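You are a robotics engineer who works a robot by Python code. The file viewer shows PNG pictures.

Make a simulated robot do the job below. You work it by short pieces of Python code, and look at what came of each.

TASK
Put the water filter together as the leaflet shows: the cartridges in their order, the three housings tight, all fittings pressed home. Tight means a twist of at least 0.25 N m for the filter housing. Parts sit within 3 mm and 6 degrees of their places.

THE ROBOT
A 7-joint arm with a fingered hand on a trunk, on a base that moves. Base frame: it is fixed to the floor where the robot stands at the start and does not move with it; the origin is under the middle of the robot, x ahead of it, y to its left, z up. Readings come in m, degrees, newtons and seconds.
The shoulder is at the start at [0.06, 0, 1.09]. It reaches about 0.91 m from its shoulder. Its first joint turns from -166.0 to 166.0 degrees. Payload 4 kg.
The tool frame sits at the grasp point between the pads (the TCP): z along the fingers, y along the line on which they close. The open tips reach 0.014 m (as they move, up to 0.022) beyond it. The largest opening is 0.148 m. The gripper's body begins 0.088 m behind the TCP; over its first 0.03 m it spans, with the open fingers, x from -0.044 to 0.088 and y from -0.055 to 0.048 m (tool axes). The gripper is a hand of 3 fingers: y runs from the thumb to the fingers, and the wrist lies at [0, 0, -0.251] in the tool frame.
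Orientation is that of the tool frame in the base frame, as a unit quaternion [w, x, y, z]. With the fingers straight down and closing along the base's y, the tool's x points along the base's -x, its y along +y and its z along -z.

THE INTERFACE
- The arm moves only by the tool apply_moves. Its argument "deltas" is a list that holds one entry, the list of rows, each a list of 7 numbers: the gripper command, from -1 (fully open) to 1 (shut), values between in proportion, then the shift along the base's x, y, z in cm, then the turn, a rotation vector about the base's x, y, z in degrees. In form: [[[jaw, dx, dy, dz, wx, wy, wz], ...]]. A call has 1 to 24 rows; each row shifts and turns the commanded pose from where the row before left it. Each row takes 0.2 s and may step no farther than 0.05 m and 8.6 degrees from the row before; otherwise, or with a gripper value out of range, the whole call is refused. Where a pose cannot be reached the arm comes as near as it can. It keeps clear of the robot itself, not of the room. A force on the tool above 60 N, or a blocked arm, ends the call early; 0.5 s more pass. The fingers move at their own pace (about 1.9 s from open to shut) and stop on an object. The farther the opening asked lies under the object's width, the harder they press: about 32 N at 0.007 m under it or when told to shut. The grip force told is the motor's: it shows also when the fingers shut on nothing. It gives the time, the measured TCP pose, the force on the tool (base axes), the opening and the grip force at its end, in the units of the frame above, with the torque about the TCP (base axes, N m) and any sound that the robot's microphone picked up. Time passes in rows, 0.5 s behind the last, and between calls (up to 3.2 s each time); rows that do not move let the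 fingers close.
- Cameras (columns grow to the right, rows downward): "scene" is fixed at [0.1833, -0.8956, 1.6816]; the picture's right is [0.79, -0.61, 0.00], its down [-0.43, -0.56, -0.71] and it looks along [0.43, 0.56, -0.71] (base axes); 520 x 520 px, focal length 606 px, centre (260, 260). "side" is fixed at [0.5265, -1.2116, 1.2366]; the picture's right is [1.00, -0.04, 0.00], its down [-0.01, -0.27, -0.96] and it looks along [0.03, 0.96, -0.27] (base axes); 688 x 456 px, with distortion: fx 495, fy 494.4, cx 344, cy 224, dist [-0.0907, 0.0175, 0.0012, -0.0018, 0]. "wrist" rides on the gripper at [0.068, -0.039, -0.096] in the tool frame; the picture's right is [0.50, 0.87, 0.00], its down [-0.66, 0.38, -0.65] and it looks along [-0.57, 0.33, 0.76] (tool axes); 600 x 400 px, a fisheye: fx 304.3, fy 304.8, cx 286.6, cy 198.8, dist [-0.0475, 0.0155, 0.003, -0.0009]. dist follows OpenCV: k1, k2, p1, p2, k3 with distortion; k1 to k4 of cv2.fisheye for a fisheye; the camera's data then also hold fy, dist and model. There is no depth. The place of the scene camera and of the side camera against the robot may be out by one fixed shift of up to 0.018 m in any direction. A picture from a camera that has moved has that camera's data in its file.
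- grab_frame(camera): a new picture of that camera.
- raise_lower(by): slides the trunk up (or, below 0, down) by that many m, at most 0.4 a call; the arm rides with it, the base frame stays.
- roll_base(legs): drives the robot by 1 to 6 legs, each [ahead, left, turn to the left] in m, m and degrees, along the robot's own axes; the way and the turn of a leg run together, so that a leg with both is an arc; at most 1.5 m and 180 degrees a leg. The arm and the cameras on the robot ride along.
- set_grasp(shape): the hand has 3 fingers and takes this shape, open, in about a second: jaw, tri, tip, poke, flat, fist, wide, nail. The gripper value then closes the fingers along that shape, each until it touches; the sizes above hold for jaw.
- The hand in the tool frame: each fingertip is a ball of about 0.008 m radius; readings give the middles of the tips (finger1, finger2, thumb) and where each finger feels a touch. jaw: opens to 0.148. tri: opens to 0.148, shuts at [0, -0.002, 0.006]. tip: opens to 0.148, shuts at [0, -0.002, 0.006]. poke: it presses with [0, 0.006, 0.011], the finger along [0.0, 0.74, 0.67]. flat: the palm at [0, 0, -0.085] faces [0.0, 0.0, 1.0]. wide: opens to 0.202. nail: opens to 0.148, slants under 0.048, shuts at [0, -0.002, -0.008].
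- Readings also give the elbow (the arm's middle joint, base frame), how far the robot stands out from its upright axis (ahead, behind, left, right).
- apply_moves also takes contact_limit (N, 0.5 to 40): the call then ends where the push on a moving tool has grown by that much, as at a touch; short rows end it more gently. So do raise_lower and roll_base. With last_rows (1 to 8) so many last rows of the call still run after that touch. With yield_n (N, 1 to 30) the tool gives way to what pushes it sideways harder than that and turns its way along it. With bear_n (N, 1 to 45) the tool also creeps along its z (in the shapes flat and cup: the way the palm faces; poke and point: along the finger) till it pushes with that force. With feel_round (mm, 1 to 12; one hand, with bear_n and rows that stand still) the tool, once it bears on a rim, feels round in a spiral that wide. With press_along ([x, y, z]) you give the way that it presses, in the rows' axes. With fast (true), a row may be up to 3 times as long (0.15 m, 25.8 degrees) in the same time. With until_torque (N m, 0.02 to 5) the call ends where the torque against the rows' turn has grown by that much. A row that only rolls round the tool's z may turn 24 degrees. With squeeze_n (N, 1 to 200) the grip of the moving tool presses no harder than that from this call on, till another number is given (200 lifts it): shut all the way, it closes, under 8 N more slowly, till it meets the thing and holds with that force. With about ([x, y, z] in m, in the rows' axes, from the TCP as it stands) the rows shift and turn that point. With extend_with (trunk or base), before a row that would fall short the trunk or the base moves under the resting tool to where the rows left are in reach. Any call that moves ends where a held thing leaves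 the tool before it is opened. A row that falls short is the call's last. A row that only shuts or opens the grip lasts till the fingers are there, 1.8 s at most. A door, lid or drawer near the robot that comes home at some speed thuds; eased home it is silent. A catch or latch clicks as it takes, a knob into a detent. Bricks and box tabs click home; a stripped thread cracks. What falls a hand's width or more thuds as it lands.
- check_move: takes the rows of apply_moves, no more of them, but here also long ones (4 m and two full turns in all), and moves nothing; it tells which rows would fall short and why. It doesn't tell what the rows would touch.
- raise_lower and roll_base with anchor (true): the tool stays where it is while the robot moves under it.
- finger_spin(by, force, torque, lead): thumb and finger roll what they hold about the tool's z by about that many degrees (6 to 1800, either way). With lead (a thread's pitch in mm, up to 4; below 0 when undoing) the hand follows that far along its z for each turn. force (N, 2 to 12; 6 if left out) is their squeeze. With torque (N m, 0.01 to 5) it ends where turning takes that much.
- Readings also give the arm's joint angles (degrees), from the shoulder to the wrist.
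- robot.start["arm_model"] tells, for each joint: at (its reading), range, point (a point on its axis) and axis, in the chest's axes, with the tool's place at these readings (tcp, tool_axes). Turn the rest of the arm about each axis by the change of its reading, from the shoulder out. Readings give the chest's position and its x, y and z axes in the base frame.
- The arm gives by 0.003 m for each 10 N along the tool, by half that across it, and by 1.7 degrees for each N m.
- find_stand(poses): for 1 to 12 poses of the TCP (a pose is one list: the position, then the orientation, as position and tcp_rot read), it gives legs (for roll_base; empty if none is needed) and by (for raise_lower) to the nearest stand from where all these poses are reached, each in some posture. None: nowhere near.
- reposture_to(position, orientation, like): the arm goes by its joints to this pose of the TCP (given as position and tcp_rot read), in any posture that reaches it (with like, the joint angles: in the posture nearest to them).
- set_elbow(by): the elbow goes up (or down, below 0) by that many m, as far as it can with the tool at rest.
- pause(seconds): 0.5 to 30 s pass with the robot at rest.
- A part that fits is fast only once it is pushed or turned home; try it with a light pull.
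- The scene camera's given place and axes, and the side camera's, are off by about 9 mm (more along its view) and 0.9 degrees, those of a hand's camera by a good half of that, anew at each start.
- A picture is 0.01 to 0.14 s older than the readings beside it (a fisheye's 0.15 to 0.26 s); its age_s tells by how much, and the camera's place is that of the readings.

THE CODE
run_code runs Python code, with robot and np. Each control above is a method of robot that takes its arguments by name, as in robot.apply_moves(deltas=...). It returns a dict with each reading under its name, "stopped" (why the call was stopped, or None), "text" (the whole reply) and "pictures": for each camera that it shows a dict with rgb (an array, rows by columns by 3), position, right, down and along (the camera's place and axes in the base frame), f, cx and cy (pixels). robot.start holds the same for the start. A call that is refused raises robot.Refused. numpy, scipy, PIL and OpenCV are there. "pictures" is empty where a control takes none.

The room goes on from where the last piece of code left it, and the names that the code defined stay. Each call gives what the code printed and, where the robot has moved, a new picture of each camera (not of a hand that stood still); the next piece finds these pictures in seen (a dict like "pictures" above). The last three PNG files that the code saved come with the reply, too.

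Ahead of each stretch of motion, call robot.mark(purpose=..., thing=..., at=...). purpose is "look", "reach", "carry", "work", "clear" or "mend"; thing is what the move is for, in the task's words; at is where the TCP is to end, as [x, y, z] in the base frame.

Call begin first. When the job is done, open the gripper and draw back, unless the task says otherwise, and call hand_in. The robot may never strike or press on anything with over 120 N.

Request:
begin()

```text
The code runs in /workdir/runs/start0.
time: 0.0
position: [0.11, -0.3694, 1.0878]
tcp_rot: [0.0, 0.001, 1.0, 0.0]
wrist_force: [-0.1, -0.5, -0.2]
ft_torque: [0.03, -0.01, -0.02]
opening: 0.1478
grasp_force: 0.1
shape: jaw
fingertips: [[0.0708, 0.041, 0.0066], [-0.0715, 0.0407, 0.0052], [-0.0001, -0.082, 0.0061]]
joint angles: [-27.3, -38.1, -81.2, 107.9, -38.2, 81.2, -134.8]
elbow: [-0.1047, -0.1235, 1.3566]
trunk travel left (down, up): [-0.525, 0.065]
robot x, y, heading: [-0.0002, 0.0036, -0.1]
stands out: [0.261, 0.285, 0.311, 0.461]
chest position: [-0.0005, -0.0003, 1.0906]
chest axes: [[1.0, 0.0, 0.0001], [0.0, 1.0, 0.0], [-0.0001, 0.0, 1.0]]
at 0 s; pictures: scene, wrist, side
```

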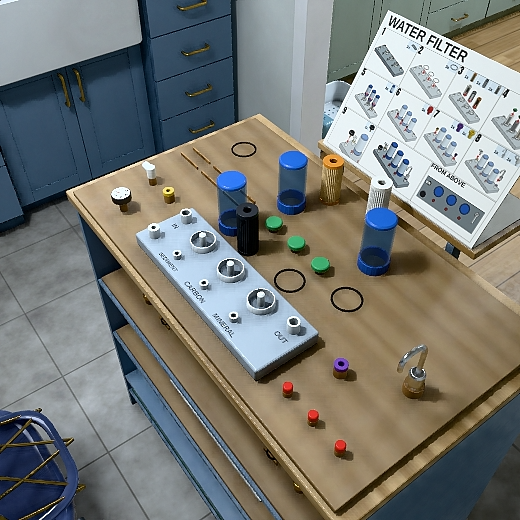

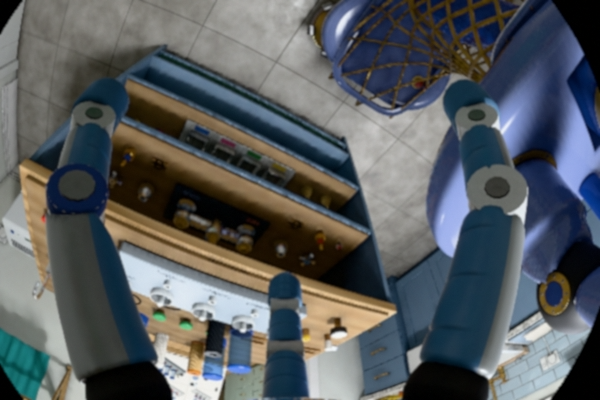

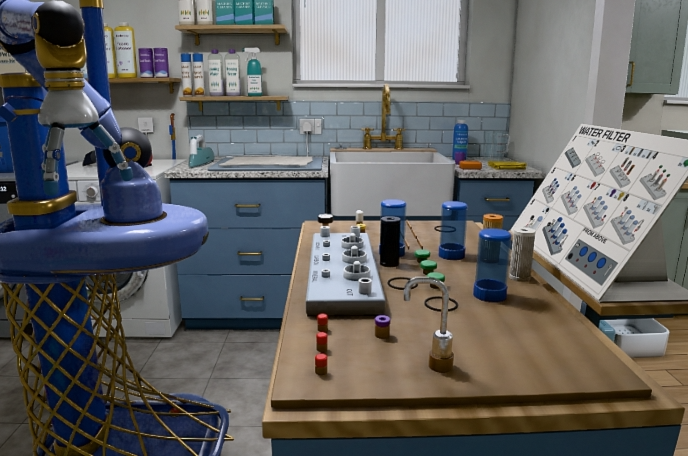

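```python
from PIL import Image
import cv2, os
print(os.getcwd())
st=robot.start
print(st.keys())
for k,v in st.items():
    if k not in('pictures','text'): print(k, v)
P=st['pictures']
for c,p in P.items():
    print(c,{k:(v if k!='rgb' else v.shape) for k,v in p.items()})
def crop(img,box,s,name):
    im=Image.fromarray(img).crop(box)
    im=im.resize((int(im.width*s),int(im.height*s)),Image.BICUBIC)
    im.save(name)
crop(P['scene']['rgb'],(310,0,520,260),5,'leaf.png')
crop(P['scene']['rgb'],(70,110,450,480),3,'table.png')
crop(P['side']['rgb'],(500,110,688,310),6,'leaf2.png')
```

```text
/workdir/runs/start0
dict_keys(['stopped', 'text', 'time', 'position', 'tcp_rot', 'wrist_force', 'ft_torque', 'opening', 'grasp_force', 'shape', 'fingertips', 'joint angles', 'elbow', 'trunk travel left (down, up)', 'robot x, y, heading', 'stands out', 'chest position', 'chest axes', 'pictures', 'arm_model'])
stopped None
time 0.0
position [0.11, -0.3694, 1.0878]
tcp_rot [0.0, 0.001, 1.0, 0.0]
wrist_force [-0.1, -0.5, -0.2]
ft_torque [0.03, -0.01, -0.02]
opening 0.1478
grasp_force 0.1
shape jaw
fingertips [[0.0708, 0.041, 0.0066], [-0.0715, 0.0407, 0.0052], [-0.0001, -0.082, 0.0061]]
joint angles [-27.3, -38.1, -81.2, 107.9, -38.2, 81.2, -134.8]
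elbow [-0.1047, -0.1235, 1.3566]
trunk travel left (down, up) [-0.525, 0.065]
robot x, y, heading [-0.0002, 0.0036, -0.1]
stands out [0.261, 0.285, 0.311, 0.461]
chest position [-0.0005, -0.0003, 1.0906]
chest axes [[1.0, 0.0, 0.0001], [0.0, 1.0, 0.0], [-0.0001, 0.0, 1.0]]
arm_model {'at': [-27.33, -38.15, -81.24, 107.9, -38.15, 81.23, -134.77], 'range': [[-164.0, 164.0], [-84.0, 118.0], [-147.0, 147.0], [2.0, 147.0], [-164.0, 164.0], [-115.0, 115.0], [-172.0, 172.0]], 'point': [[0.0601, 0.0, -0.1617], [0.0601, 0.0, 0.0002], [0.0047, -0.0286, 0.0796], [-0.1041, -0.1255, 0.2684], [-0.0443, -0.2166, 0.281], [0.11, -0.3696, 0.2475], [0.11, -0.3697, 0.1775]], 'axis': [[-0.0001, 0.0, -1.0], [-0.4591, 0.8884, 0.0], [-0.5487, -0.2835, 0.7865], [0.6207, 0.4922, 0.6104], [0.7017, -0.696, -0.1523], [0.7042, 0.71, -0.0002], [0.0, -0.0002, -1.0]], 'slides': [False, False, False, False, False, False, False], 'tcp': [0.11, -0.3697, -0.0032], 'tool_axes': [[-1.0, 0.0, 0.0], [0.0, 1.0, -0.0002], [0.0, -0.0002, -1.0]]}
scene {'position': array([ 0.1833, -0.8956,  1.6816]), 'right': array([ 0.7917, -0.6109,  0.    ]), 'down': array([-0.4322, -0.5602, -0.7066]), 'along': array([ 0.4316,  0.5595, -0.7076]), 'f': 605.7, 'cx': 260.0, 'cy': 260.0, 'age_s': 0.096, 'rgb': (520, 520, 3)}
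wrist {'position': array([ 0.0419, -0.4093,  1.183 ]), 'right': array([-5.015e-01,  8.651e-01,  4.000e-04]), 'down': array([0.6546, 0.3792, 0.6541]), 'along': array([ 0.5657,  0.3283, -0.7564]), 'f': 304.3, 'cx': 286.6, 'cy': 198.8, 'fy': 304.8, 'dist': array([-0.0475,  0.0155,  0.003 , -0.0009]), 'model': 'fisheye', 'age_s': 0.212, 'rgb': (400, 600, 3)}
side {'position': array([ 0.5265, -1.2116,  1.2366]), 'right': array([ 0.9994, -0.0357,  0.    ]), 'down': array([-0.0096, -0.2686, -0.9632]), 'along': array([ 0.0344,  0.9626, -0.2688]), 'f': 495.0, 'cx': 344.0, 'cy': 224.0, 'fy': 494.4, 'dist': array([-0.0907,  0.0175,  0.0012, -0.0018,  0.    ]), 'model': 'radial', 'age_s': 0.079, 'rgb': (456, 688, 3)}
at 0 s; pictures: leaf.png, table.png, leaf2.png
```

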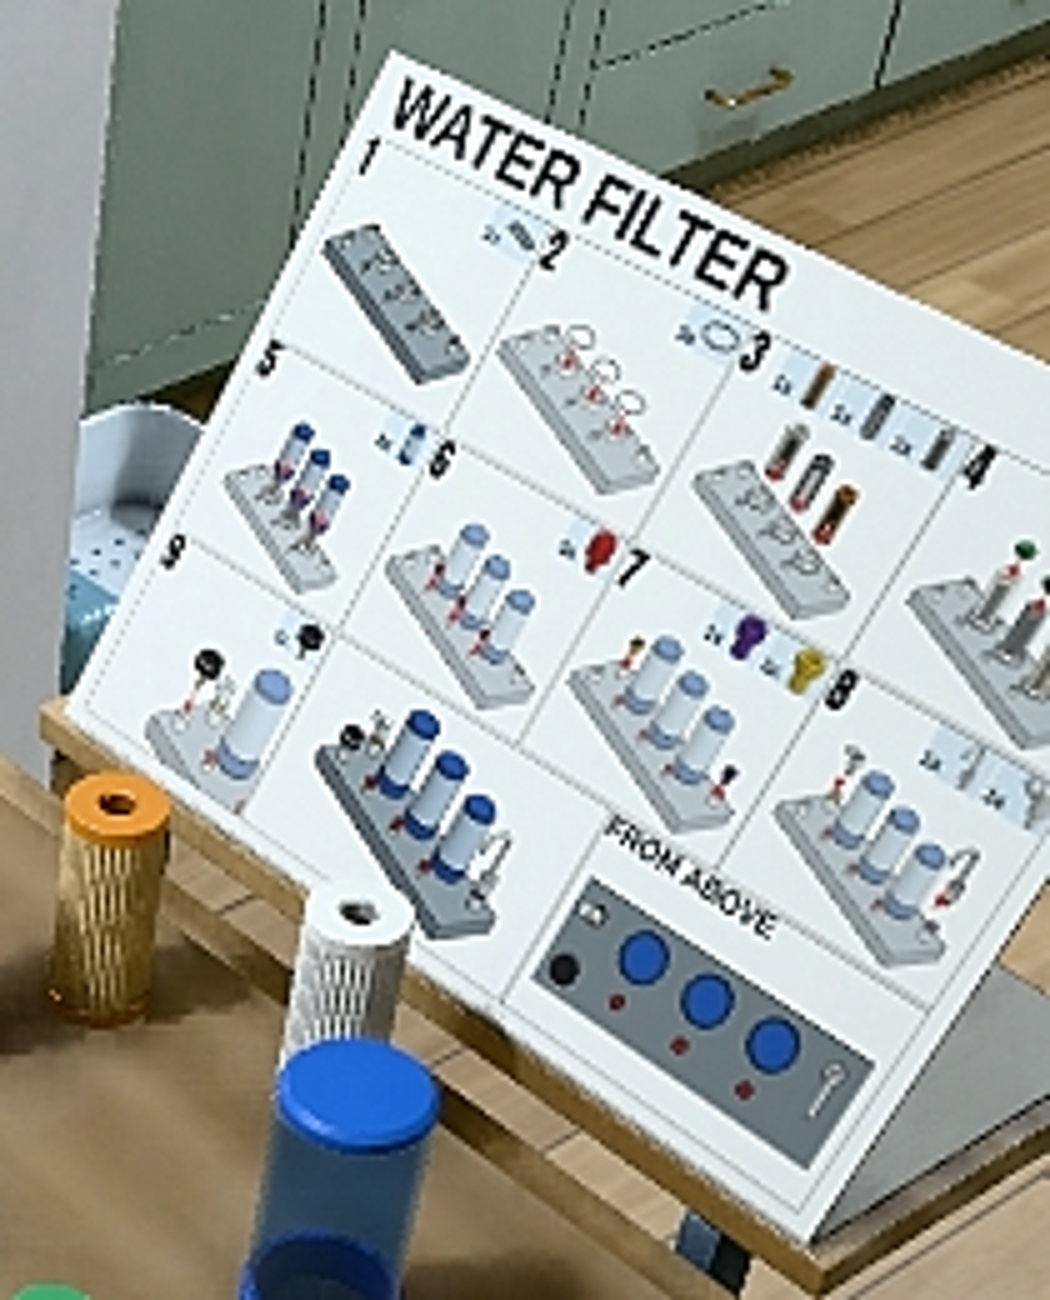

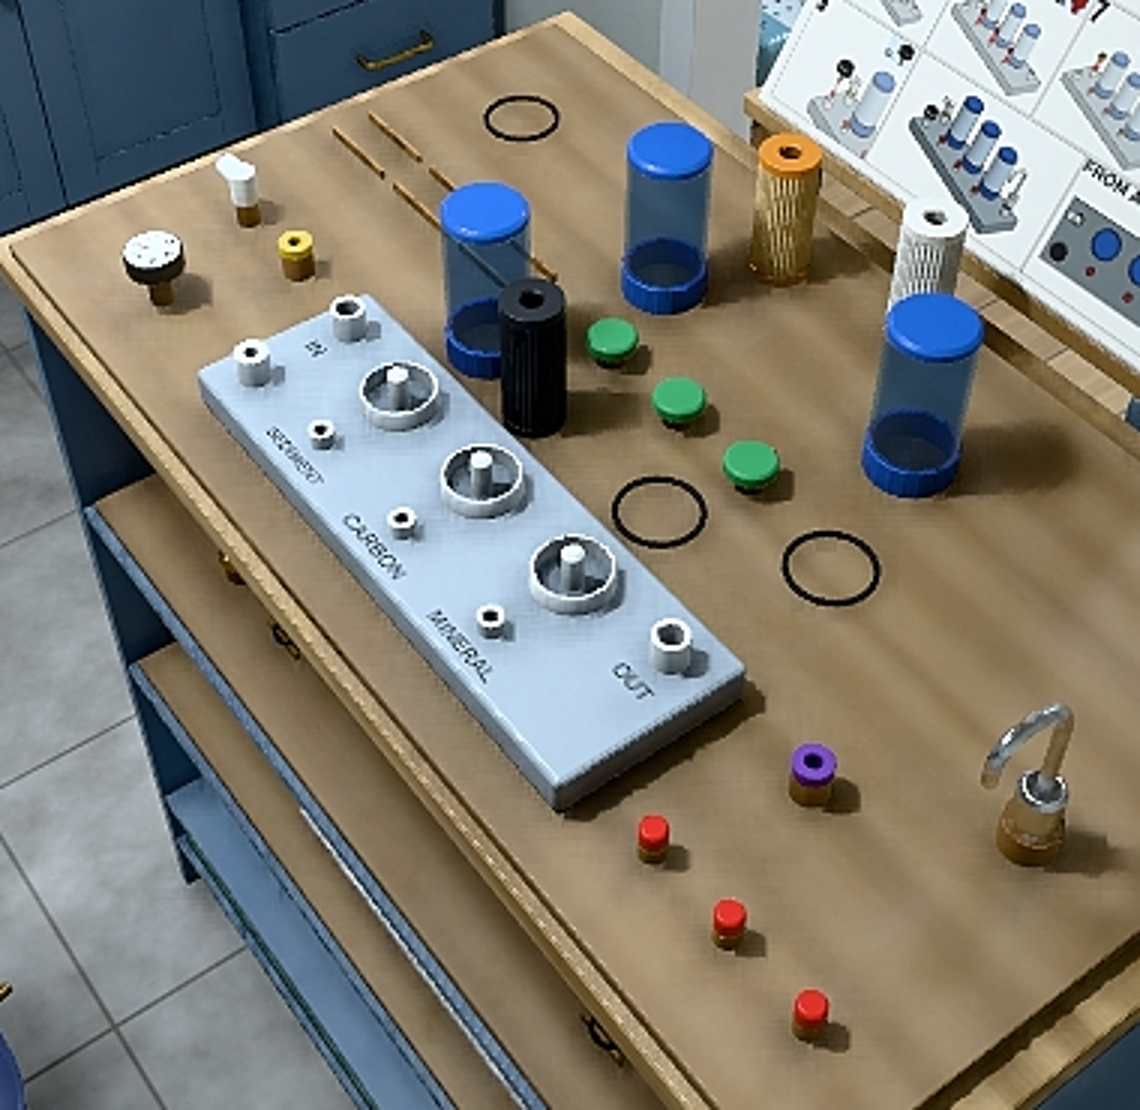

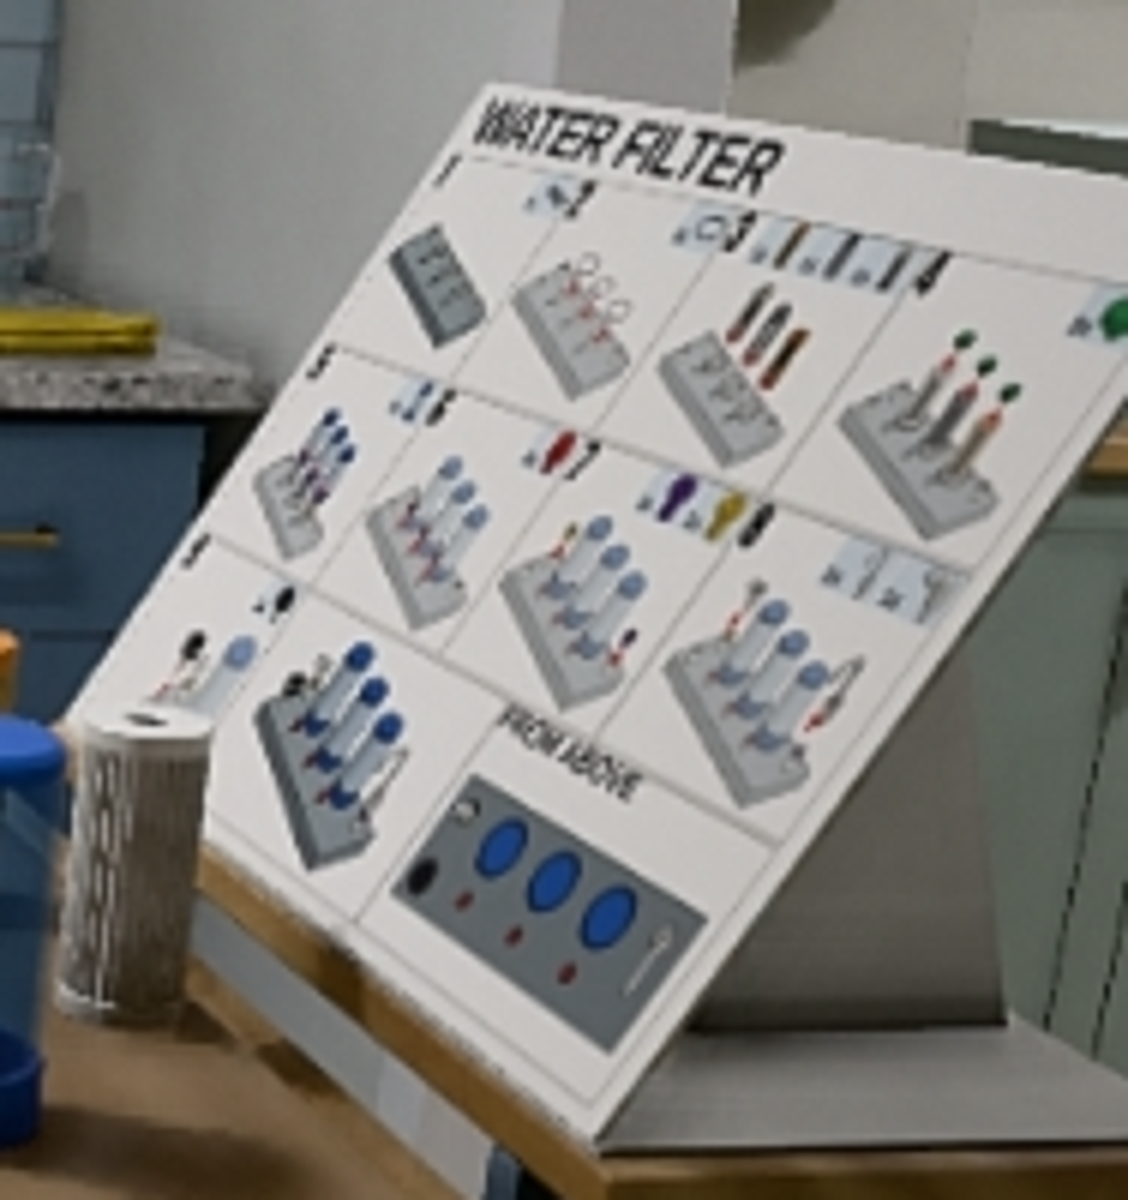

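```python
import time
fr={'scene':[], 'side':[]}
for i in range(8):
    for c in fr:
        r=robot.grab_frame(camera=c)
        fr[c].append(r['pictures'][c]['rgb'].astype(float))
print(r['text'])
for c in fr:
    a=np.array(fr[c]); print(c,a.std(0).mean())
avg0={c:np.clip(np.mean(fr[c],0),0,255).astype(np.uint8) for c in fr}
for c in avg0: Image.fromarray(avg0[c]).save(f'avg0_{c}.png')
crop(avg0['side'],(260,180,560,400),4,'a.png')
crop(avg0['scene'],(95,130,295,270),6,'b.png')
crop(avg0['scene'],(250,310,450,470),6,'c.png')
```

```text
taken
scene 0.6821216298916069
side 0.688260078178602
at 0 s; pictures: a.png, b.png, c.png
```

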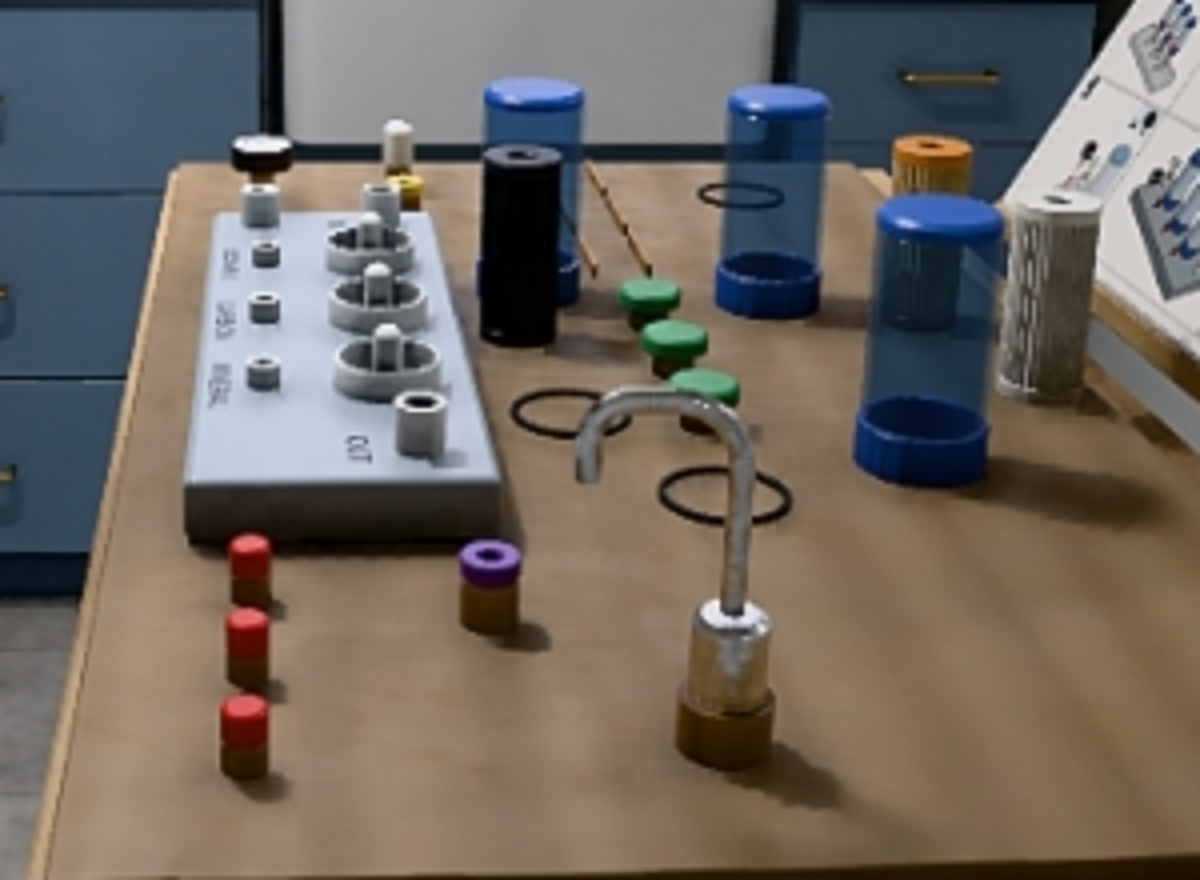

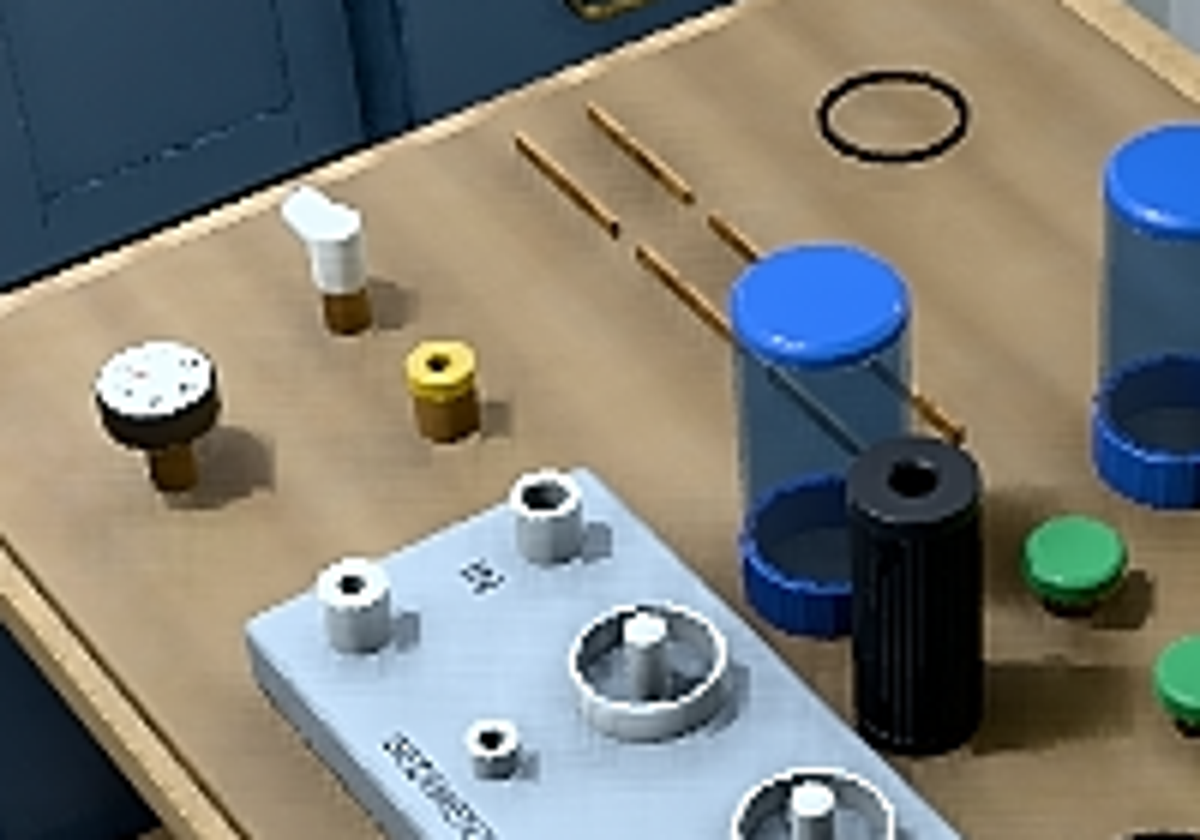

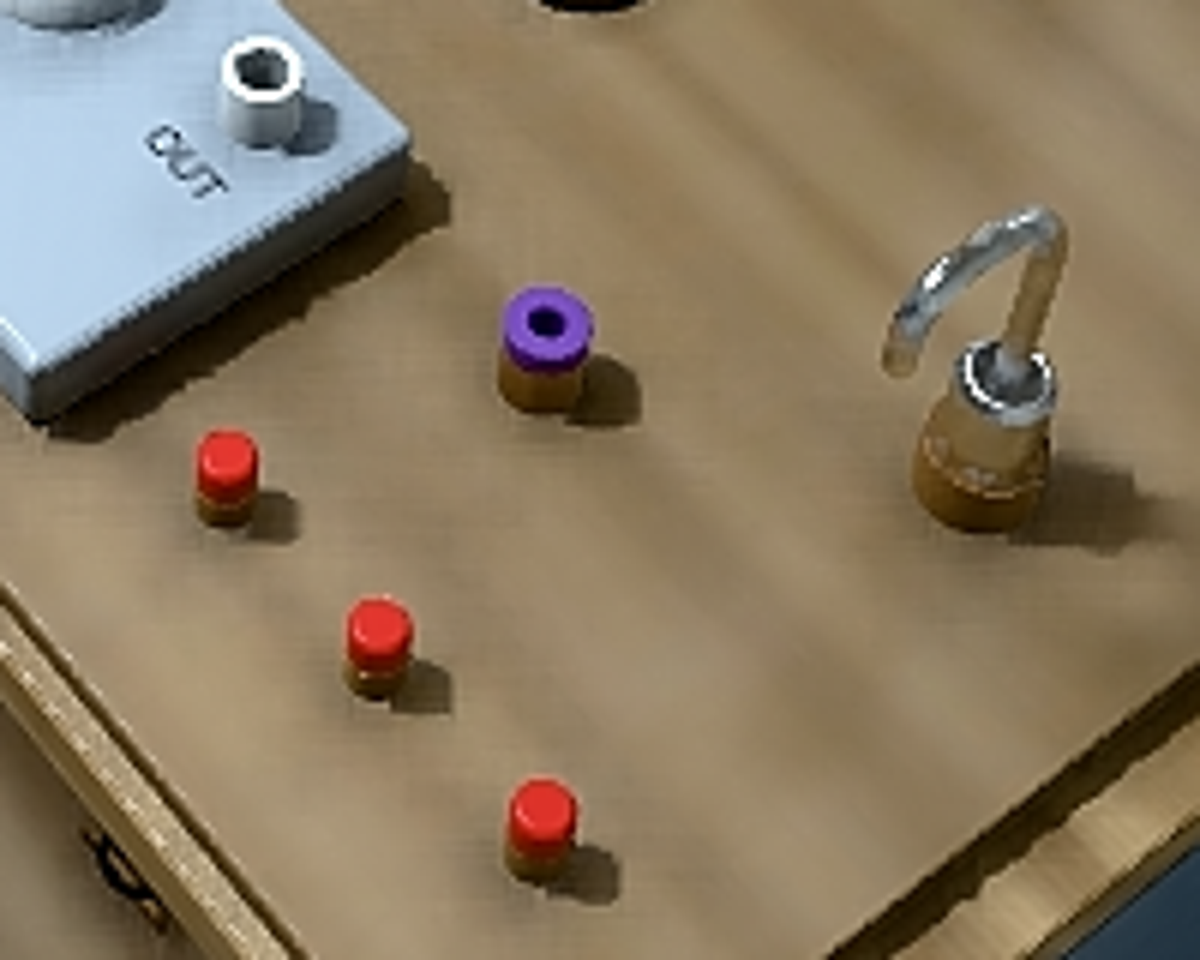

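```python
from scipy.spatial.transform import Rotation as Rot
from scipy.optimize import least_squares
np.set_printoptions(precision=4,suppress=True,linewidth=160)
def camR(c):
    M=np.array([c['right'],c['down'],c['along']],float)
    U,_,Vt=np.linalg.svd(M); return U@Vt
def proj(c,X):
    X=np.atleast_2d(np.array(X,float))
    q=(X-c['position'])@camR(c).T
    fx=c['f'];fy=c.get('fy',fx); m=c.get('model')
    if m=='fisheye':
        r=np.hypot(q[:,0],q[:,1]); th=np.arctan2(r,q[:,2]); k=c['dist']
        td=th*(1+k[0]*th**2+k[1]*th**4+k[2]*th**6+k[3]*th**8)
        s=td/np.maximum(r,1e-12); x=q[:,0]*s;y=q[:,1]*s
    else:
        x=q[:,0]/q[:,2];y=q[:,1]/q[:,2]
        if m=='radial':
            k1,k2,p1,p2,k3=c['dist']; r2=x*x+y*y; g=1+k1*r2+k2*r2**2+k3*r2**3
            x,y=x*g+2*p1*x*y+p2*(r2+2*x*x), y*g+p1*(r2+2*y*y)+2*p2*x*y
    return np.stack([fx*x+c['cx'],fy*y+c['cy']],1)
def ray(c,uv):
    uv=np.atleast_2d(np.array(uv,float))
    fx=c['f'];fy=c.get('fy',fx); m=c.get('model')
    x=(uv[:,0]-c['cx'])/fx;y=(uv[:,1]-c['cy'])/fy
    if m=='fisheye':
        td=np.hypot(x,y); th=td.copy(); k=c['dist']
        for i in range(20): th=td/(1+k[0]*th**2+k[1]*th**4+k[2]*th**6+k[3]*th**8)
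        s=np.sin(th)/np.maximum(td,1e-12); d=np.stack([x*s,y*s,np.cos(th)],1)
    else:
        if m=='radial':
            k1,k2,p1,p2,k3=c['dist']; x0,y0=x.copy(),y.copy()
            for i in range(20):
                r2=x*x+y*y; g=1+k1*r2+k2*r2**2+k3*r2**3
                x,y=(x0-2*p1*x*y-p2*(r2+2*x*x))/g,(y0-p1*(r2+2*y*y)-2*p2*x*y)/g
        d=np.stack([x,y,np.ones_like(x)],1); d/=np.linalg.norm(d,axis=1)[:,None]
    return d@camR(c)
def tri(obs):
    A=np.zeros((3,3));b=np.zeros(3)
    for c,uv in obs:
        d=ray(c,uv)[0]; M=np.eye(3)-np.outer(d,d); A+=M;b+=M@c['position']
    X=np.linalg.solve(A,b)
    return X,[ (proj(c,X)[0]-np.array(uv)).round(1) for c,uv in obs]
def onz(c,uv,z):
    d=ray(c,uv); t=(z-c['position'][2])/d[:,2]
    return np.squeeze(c['position']+d*t[:,None])
SC={k:v for k,v in P['scene'].items() if k!='rgb'}; SD={k:v for k,v in P['side'].items() if k!='rgb'}
def T(u,v): return (70+u/3-0.5,110+v/3-0.5)
def A_(u,v): return (260+u/4-0.5,180+v/4-0.5)
def B_(u,v): return (95+u/6-0.5,130+v/6-0.5)
def C_(u,v): return (250+u/6-0.5,310+v/6-0.5)
pts={
'gauge':(B_(157,379),A_(262,142)),
'elbow':(B_(334,220),A_(398,128)),
'yellow':(B_(440,362),A_(403,181)),
'portIN':(B_(545,494),A_(381,189)),
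'portG':(B_(352,584),A_(260,190)),
'post1':(B_(645,630),A_(371,217)),
'post2':(T(481,461),A_(377,269)),
'post3':(T(573,554),A_(387,331)),
'v1':(B_(492,739),A_(265,247)),
'v2':(T(401,518),A_(264,299)),
'v3':(T(490,616),A_(263,362)),
'portOUT':(C_(262,69),A_(421,402)),
'purple':(C_(547,322),A_(490,555)),
'red1':(C_(227,453),A_(250,545)),
'red2':(C_(380,622),A_(248,618)),
'red3':(C_(543,804),A_(245,706)),
'hA':(B_(820,298),A_(534,90)),
'hB':(T(670,148),A_(779,97)),
'hC':(T(935,322),A_(940,211)),
'black':(B_(913,479),A_(522,154)),
'orange':(T(790,153),A_(932,144)),
'white':(T(935,217),A_(1057,202)),
'g1':(B_(1074,551),A_(649,290)),
'g2':(T(679,398),A_(674,333)),
'g3':(T(751,461),A_(703,382)),
'r1':(B_(893,116),A_(741,195)),
'r2':(T(659,512),A_(571,413)),
'r3':(T(831,568),A_(725,495)),
'cornerNL':(C_(35,372),A_(186,485)),
'cornerNR':(C_(410,138),A_(502,482)),
'cornerFL':(B_(247,625),A_(216,213)),
'cornerFR':(B_(583,467),A_(428,212)),
'tapbody':(C_(1007,378),A_(732,615)),
'taptip':(C_(898,366),A_(587,480)),
}
X0={}
for k,(a,b) in pts.items():
    X,e=tri([(SC,a),(SD,b)]); X0[k]=X; print(k,X,e)
# leaflet rectification
def L1(u,v): return (310+u/5-0.5,v/5-0.5)
def L2(u,v): return (500+u/6-0.5,110+v/6-0.5)
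TL=tri([(SC,L1(390,50)),(SD,L2(487,85))]);BR=tri([(SC,L1(812,1240)),(SD,L2(597,1143))]);BL=tri([(SC,L1(68,715)),(SD,L2(60,722))])
print(TL,BR,BL)
TL,BR,BL=TL[0],BR[0],BL[0]
W=1500;H=int(W*np.linalg.norm(TL-BL)/np.linalg.norm(BR-BL))
u,v=np.meshgrid(np.linspace(-.02,1.02,W),np.linspace(-.02,1.02,H))
G=TL+u[...,None]*(BR-BL)+v[...,None]*(BL-TL)
for c,n in((SC,'scene'),(SD,'side')):
    m=proj(c,G.reshape(-1,3)).reshape(H,W,2).astype(np.float32)
    Image.fromarray(cv2.remap(avg0[n],m[...,0],m[...,1],cv2.INTER_CUBIC)).save(f'leaf_{n}.png')
```

```text
gauge [0.53   0.0123 0.9254] [array([-2.9,  4.3]), array([ 3.2, -2.4])]
elbow [0.6201 0.0537 0.9241] [array([-3. ,  4.4]), array([ 3.3, -2.6])]
yellow [ 0.6185 -0.0157  0.9069] [array([-3. ,  4.3]), array([ 3.4, -2.5])]
portIN [ 0.5977 -0.1188  0.9303] [array([-2.8,  4. ]), array([ 3.2, -2.4])]
portG [ 0.5282 -0.1182  0.93  ] [array([-2.7,  4.1]), array([ 3.2, -2.3])]
post1 [ 0.5867 -0.1941  0.9351] [array([-2.4,  3.4]), array([ 2.8, -2.1])]
post2 [ 0.5847 -0.2837  0.9349] [array([-2.3,  3.4]), array([ 2.9, -2.1])]
post3 [ 0.5839 -0.3717  0.9341] [array([-2.2,  3.3]), array([ 2.9, -2.1])]
v1 [ 0.531  -0.1924  0.9192] [array([-2.8,  4.3]), array([ 3.4, -2.5])]
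v2 [ 0.5296 -0.281   0.9195] [array([-2.5,  4. ]), array([ 3.3, -2.3])]
v3 [ 0.5284 -0.37    0.9196] [array([-2.3,  3.7]), array([ 3.2, -2.2])]
portOUT [ 0.5935 -0.4447  0.9288] [array([-2.1,  3.2]), array([ 3. , -2.1])]
purple [ 0.6121 -0.5387  0.9045] [array([-1.9,  3. ]), array([ 3. , -2.1])]
red1 [ 0.5228 -0.5177  0.9005] [array([-2.1,  3.7]), array([ 3.4, -2.4])]
red2 [ 0.5221 -0.5771  0.9007] [array([-1.9,  3.6]), array([ 3.4, -2.3])]
red3 [ 0.5213 -0.6359  0.8998] [array([-1.8,  3.6]), array([ 3.5, -2.4])]
hA [ 0.6776 -0.1608  0.9971] [array([-2.6,  3.5]), array([ 2.9, -2.2])]
hB [ 0.8085 -0.18    0.9966] [array([-2.5,  3. ]), array([ 2.7, -2.1])]
hC [ 0.8232 -0.4001  0.9961] [array([-2.2,  2.5]), array([ 2.6, -2. ])]
black [ 0.6626 -0.2284  0.9786] [array([-2.5,  3.4]), array([ 2.9, -2.2])]
orange [ 0.8846 -0.2118  0.9778] [array([-2.4,  2.8]), array([ 2.7, -2.1])]
white [ 0.9133 -0.3148  0.9753] [array([-2.6,  2.8]), array([ 2.9, -2.2])]
g1 [ 0.7359 -0.2138  0.8993] [array([-2.6,  3.6]), array([ 3.2, -2.4])]
g2 [ 0.734  -0.2846  0.8996] [array([-2.2,  3. ]), array([ 2.8, -2.1])]
g3 [ 0.7336 -0.3531  0.8997] [array([-2.1,  2.8]), array([ 2.7, -2. ])]
r1 [0.8478 0.0383 0.8801] [array([-2.9,  3.8]), array([ 3.2, -2.5])]
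r2 [ 0.6747 -0.3381  0.8794] [array([-2.3,  3.2]), array([ 3. , -2.2])]
r3 [ 0.7273 -0.4328  0.8785] [array([-2.1,  2.9]), array([ 2.9, -2.1])]
cornerNL [ 0.497  -0.4719  0.9054] [array([-2.2,  3.9]), array([ 3.4, -2.3])]
cornerNR [ 0.6243 -0.4719  0.9039] [array([-1.9,  2.8]), array([ 2.7, -1.9])]
cornerFL [ 0.5022 -0.0931  0.9091] [array([-2.7,  4.1]), array([ 3.2, -2.3])]
cornerFR [ 0.6272 -0.092   0.9083] [array([-2.7,  3.9]), array([ 3.2, -2.4])]
tapbody [ 0.6811 -0.6291  0.9247] [array([-1.6,  2.2]), array([ 2.4, -1.7])]
taptip [ 0.6307 -0.629   0.9744] [array([-1.6,  2.3]), array([ 2.5, -1.8])]
(array([ 1.1291, -0.0819,  1.1666]), [array([-3.3,  3.5]), array([ 3.1, -2.7])]) (array([ 0.9773, -0.4973,  0.9068]), [array([-2.3,  2.3]), array([ 3. , -2.1])]) (array([ 0.9776, -0.0842,  0.9098]), [array([-3. ,  3.6]), array([ 3.3, -2.6])])
at 0 s; pictures: leaf_scene.png, leaf_side.png
```

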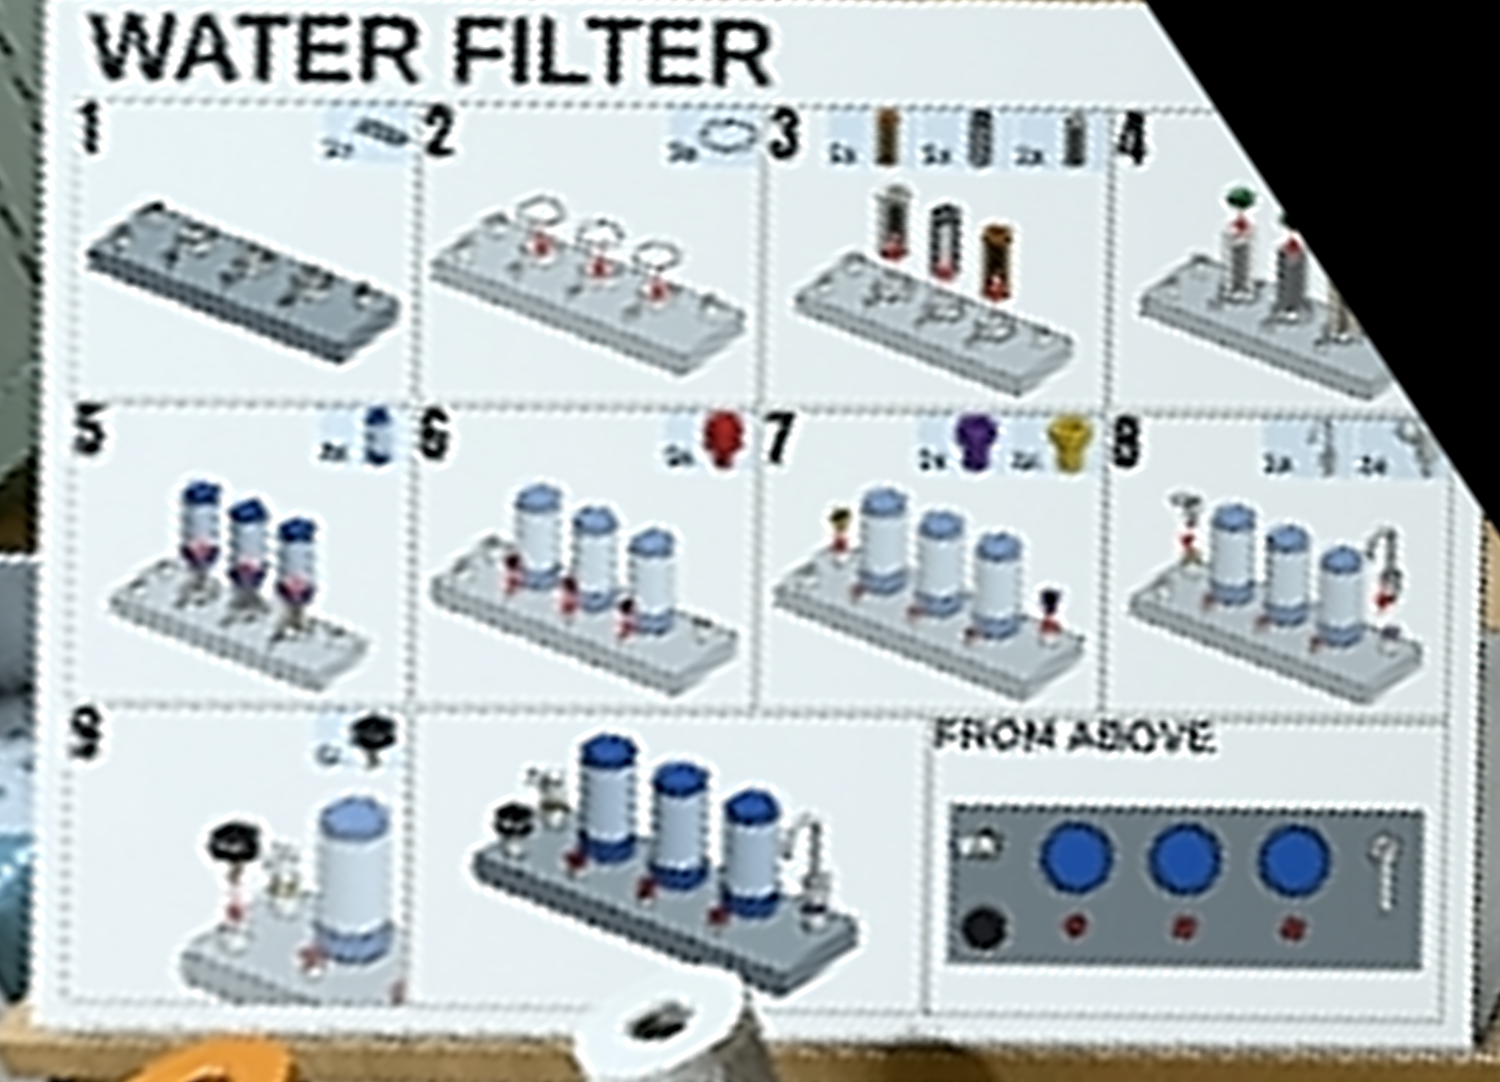

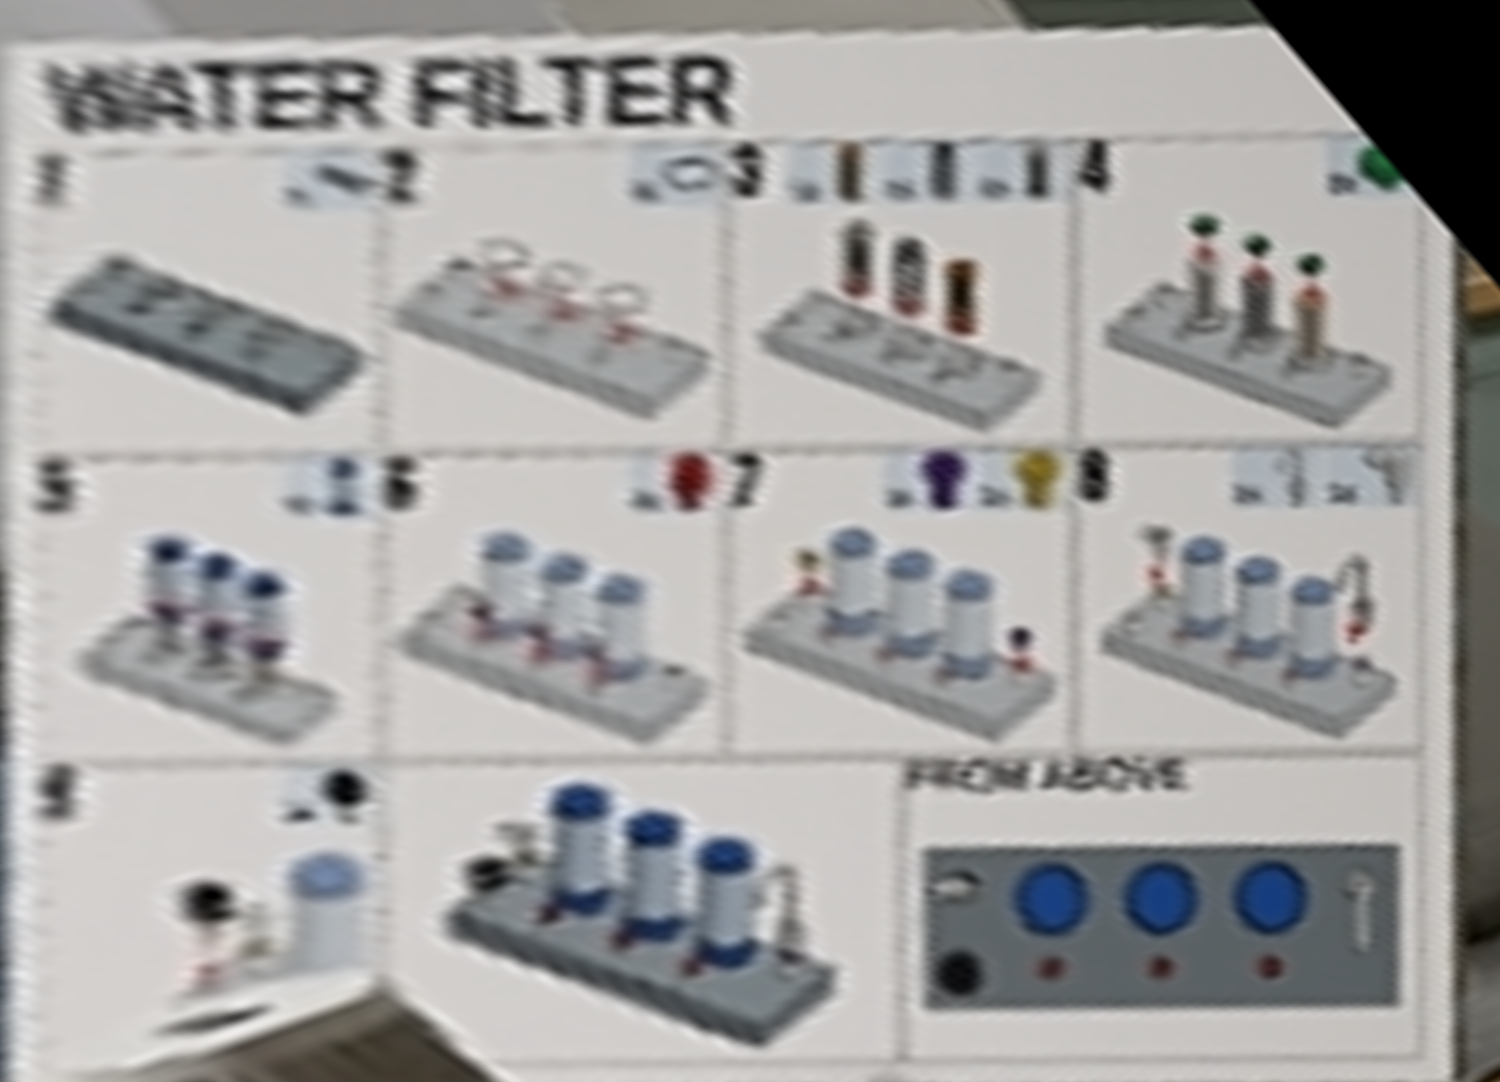

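```python
crop(avg0['side'],(0,0,260,456),2.5,'a.png')
crop(P['wrist']['rgb'],(0,0,600,400),2,'b.png')
crop(avg0['scene'],(0,150,400,520),3,'c.png')
for n,(a,b) in {'tabFL':((66,192),(300,221)),'tabNL':((343,533),(263,421)),'tabFR':((261,113),(474,221))}.items():
    print(n,onz(SC,a,0.865),onz(SD,b,0.865))
am=st['arm_model']
AT=np.array(am['at']);PT=np.array(am['point']);AX=np.array(am['axis']);AX/=np.linalg.norm(AX,axis=1)[:,None]
RNG=np.array(am['range'])
def fk(q):
    R=np.eye(3);t=np.zeros(3);pts=[]
    for i in range(7):
        pts.append(R@PT[i]+t)
        Ri=Rot.from_rotvec(AX[i]*np.radians(q[i]-AT[i])).as_matrix()
        t=R@(PT[i]-Ri@PT[i])+t; R=R@Ri
    return R@np.array(am['tcp'])+t, R@np.array(am['tool_axes']).T, np.array(pts)
for e in [0,2,10,20,30,40,60]:
    q=AT.copy();q[3]=e
    p,R,pts=fk(q); print(e,np.linalg.norm(pts[5]-pts[1]))
dn=[0,0,1,0]
print(robot.find_stand(poses=[[0.848,0.038,0.89]+dn])['text'])
print(robot.find_stand(poses=[[0.913,-0.315,0.97]+dn])['text'])
print(robot.find_stand(poses=[[0.913,-0.315,0.97]+dn,[0.848,0.038,0.89]+dn,[0.52,-0.636,0.9]+dn,[0.68,-0.63,0.92]+dn,[0.53,-0.28,0.92]+dn])['text'])
```

```text
tabFL [0.4778 0.1677 0.865 ] [0.4496 0.1556 0.865 ]
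tabNL [ 0.4581 -0.7179  0.865 ] [ 0.4502 -0.7262  0.865 ]
tabFR [1.0026 0.1622 0.865 ] [0.9492 0.1384 0.865 ]
0 0.6599272943597713
2 0.6611004880678525
10 0.6637776434493408
20 0.6625782549904127
30 0.6563382680507139
40 0.6451052312284822
60 0.6080398250458677
legs: [[0.45, 0.45, 0.0]]
by: 0.0
legs: None
by: None
legs: None
by: None
at 0 s; pictures: scene, wrist, side, a.png, b.png, c.png
```

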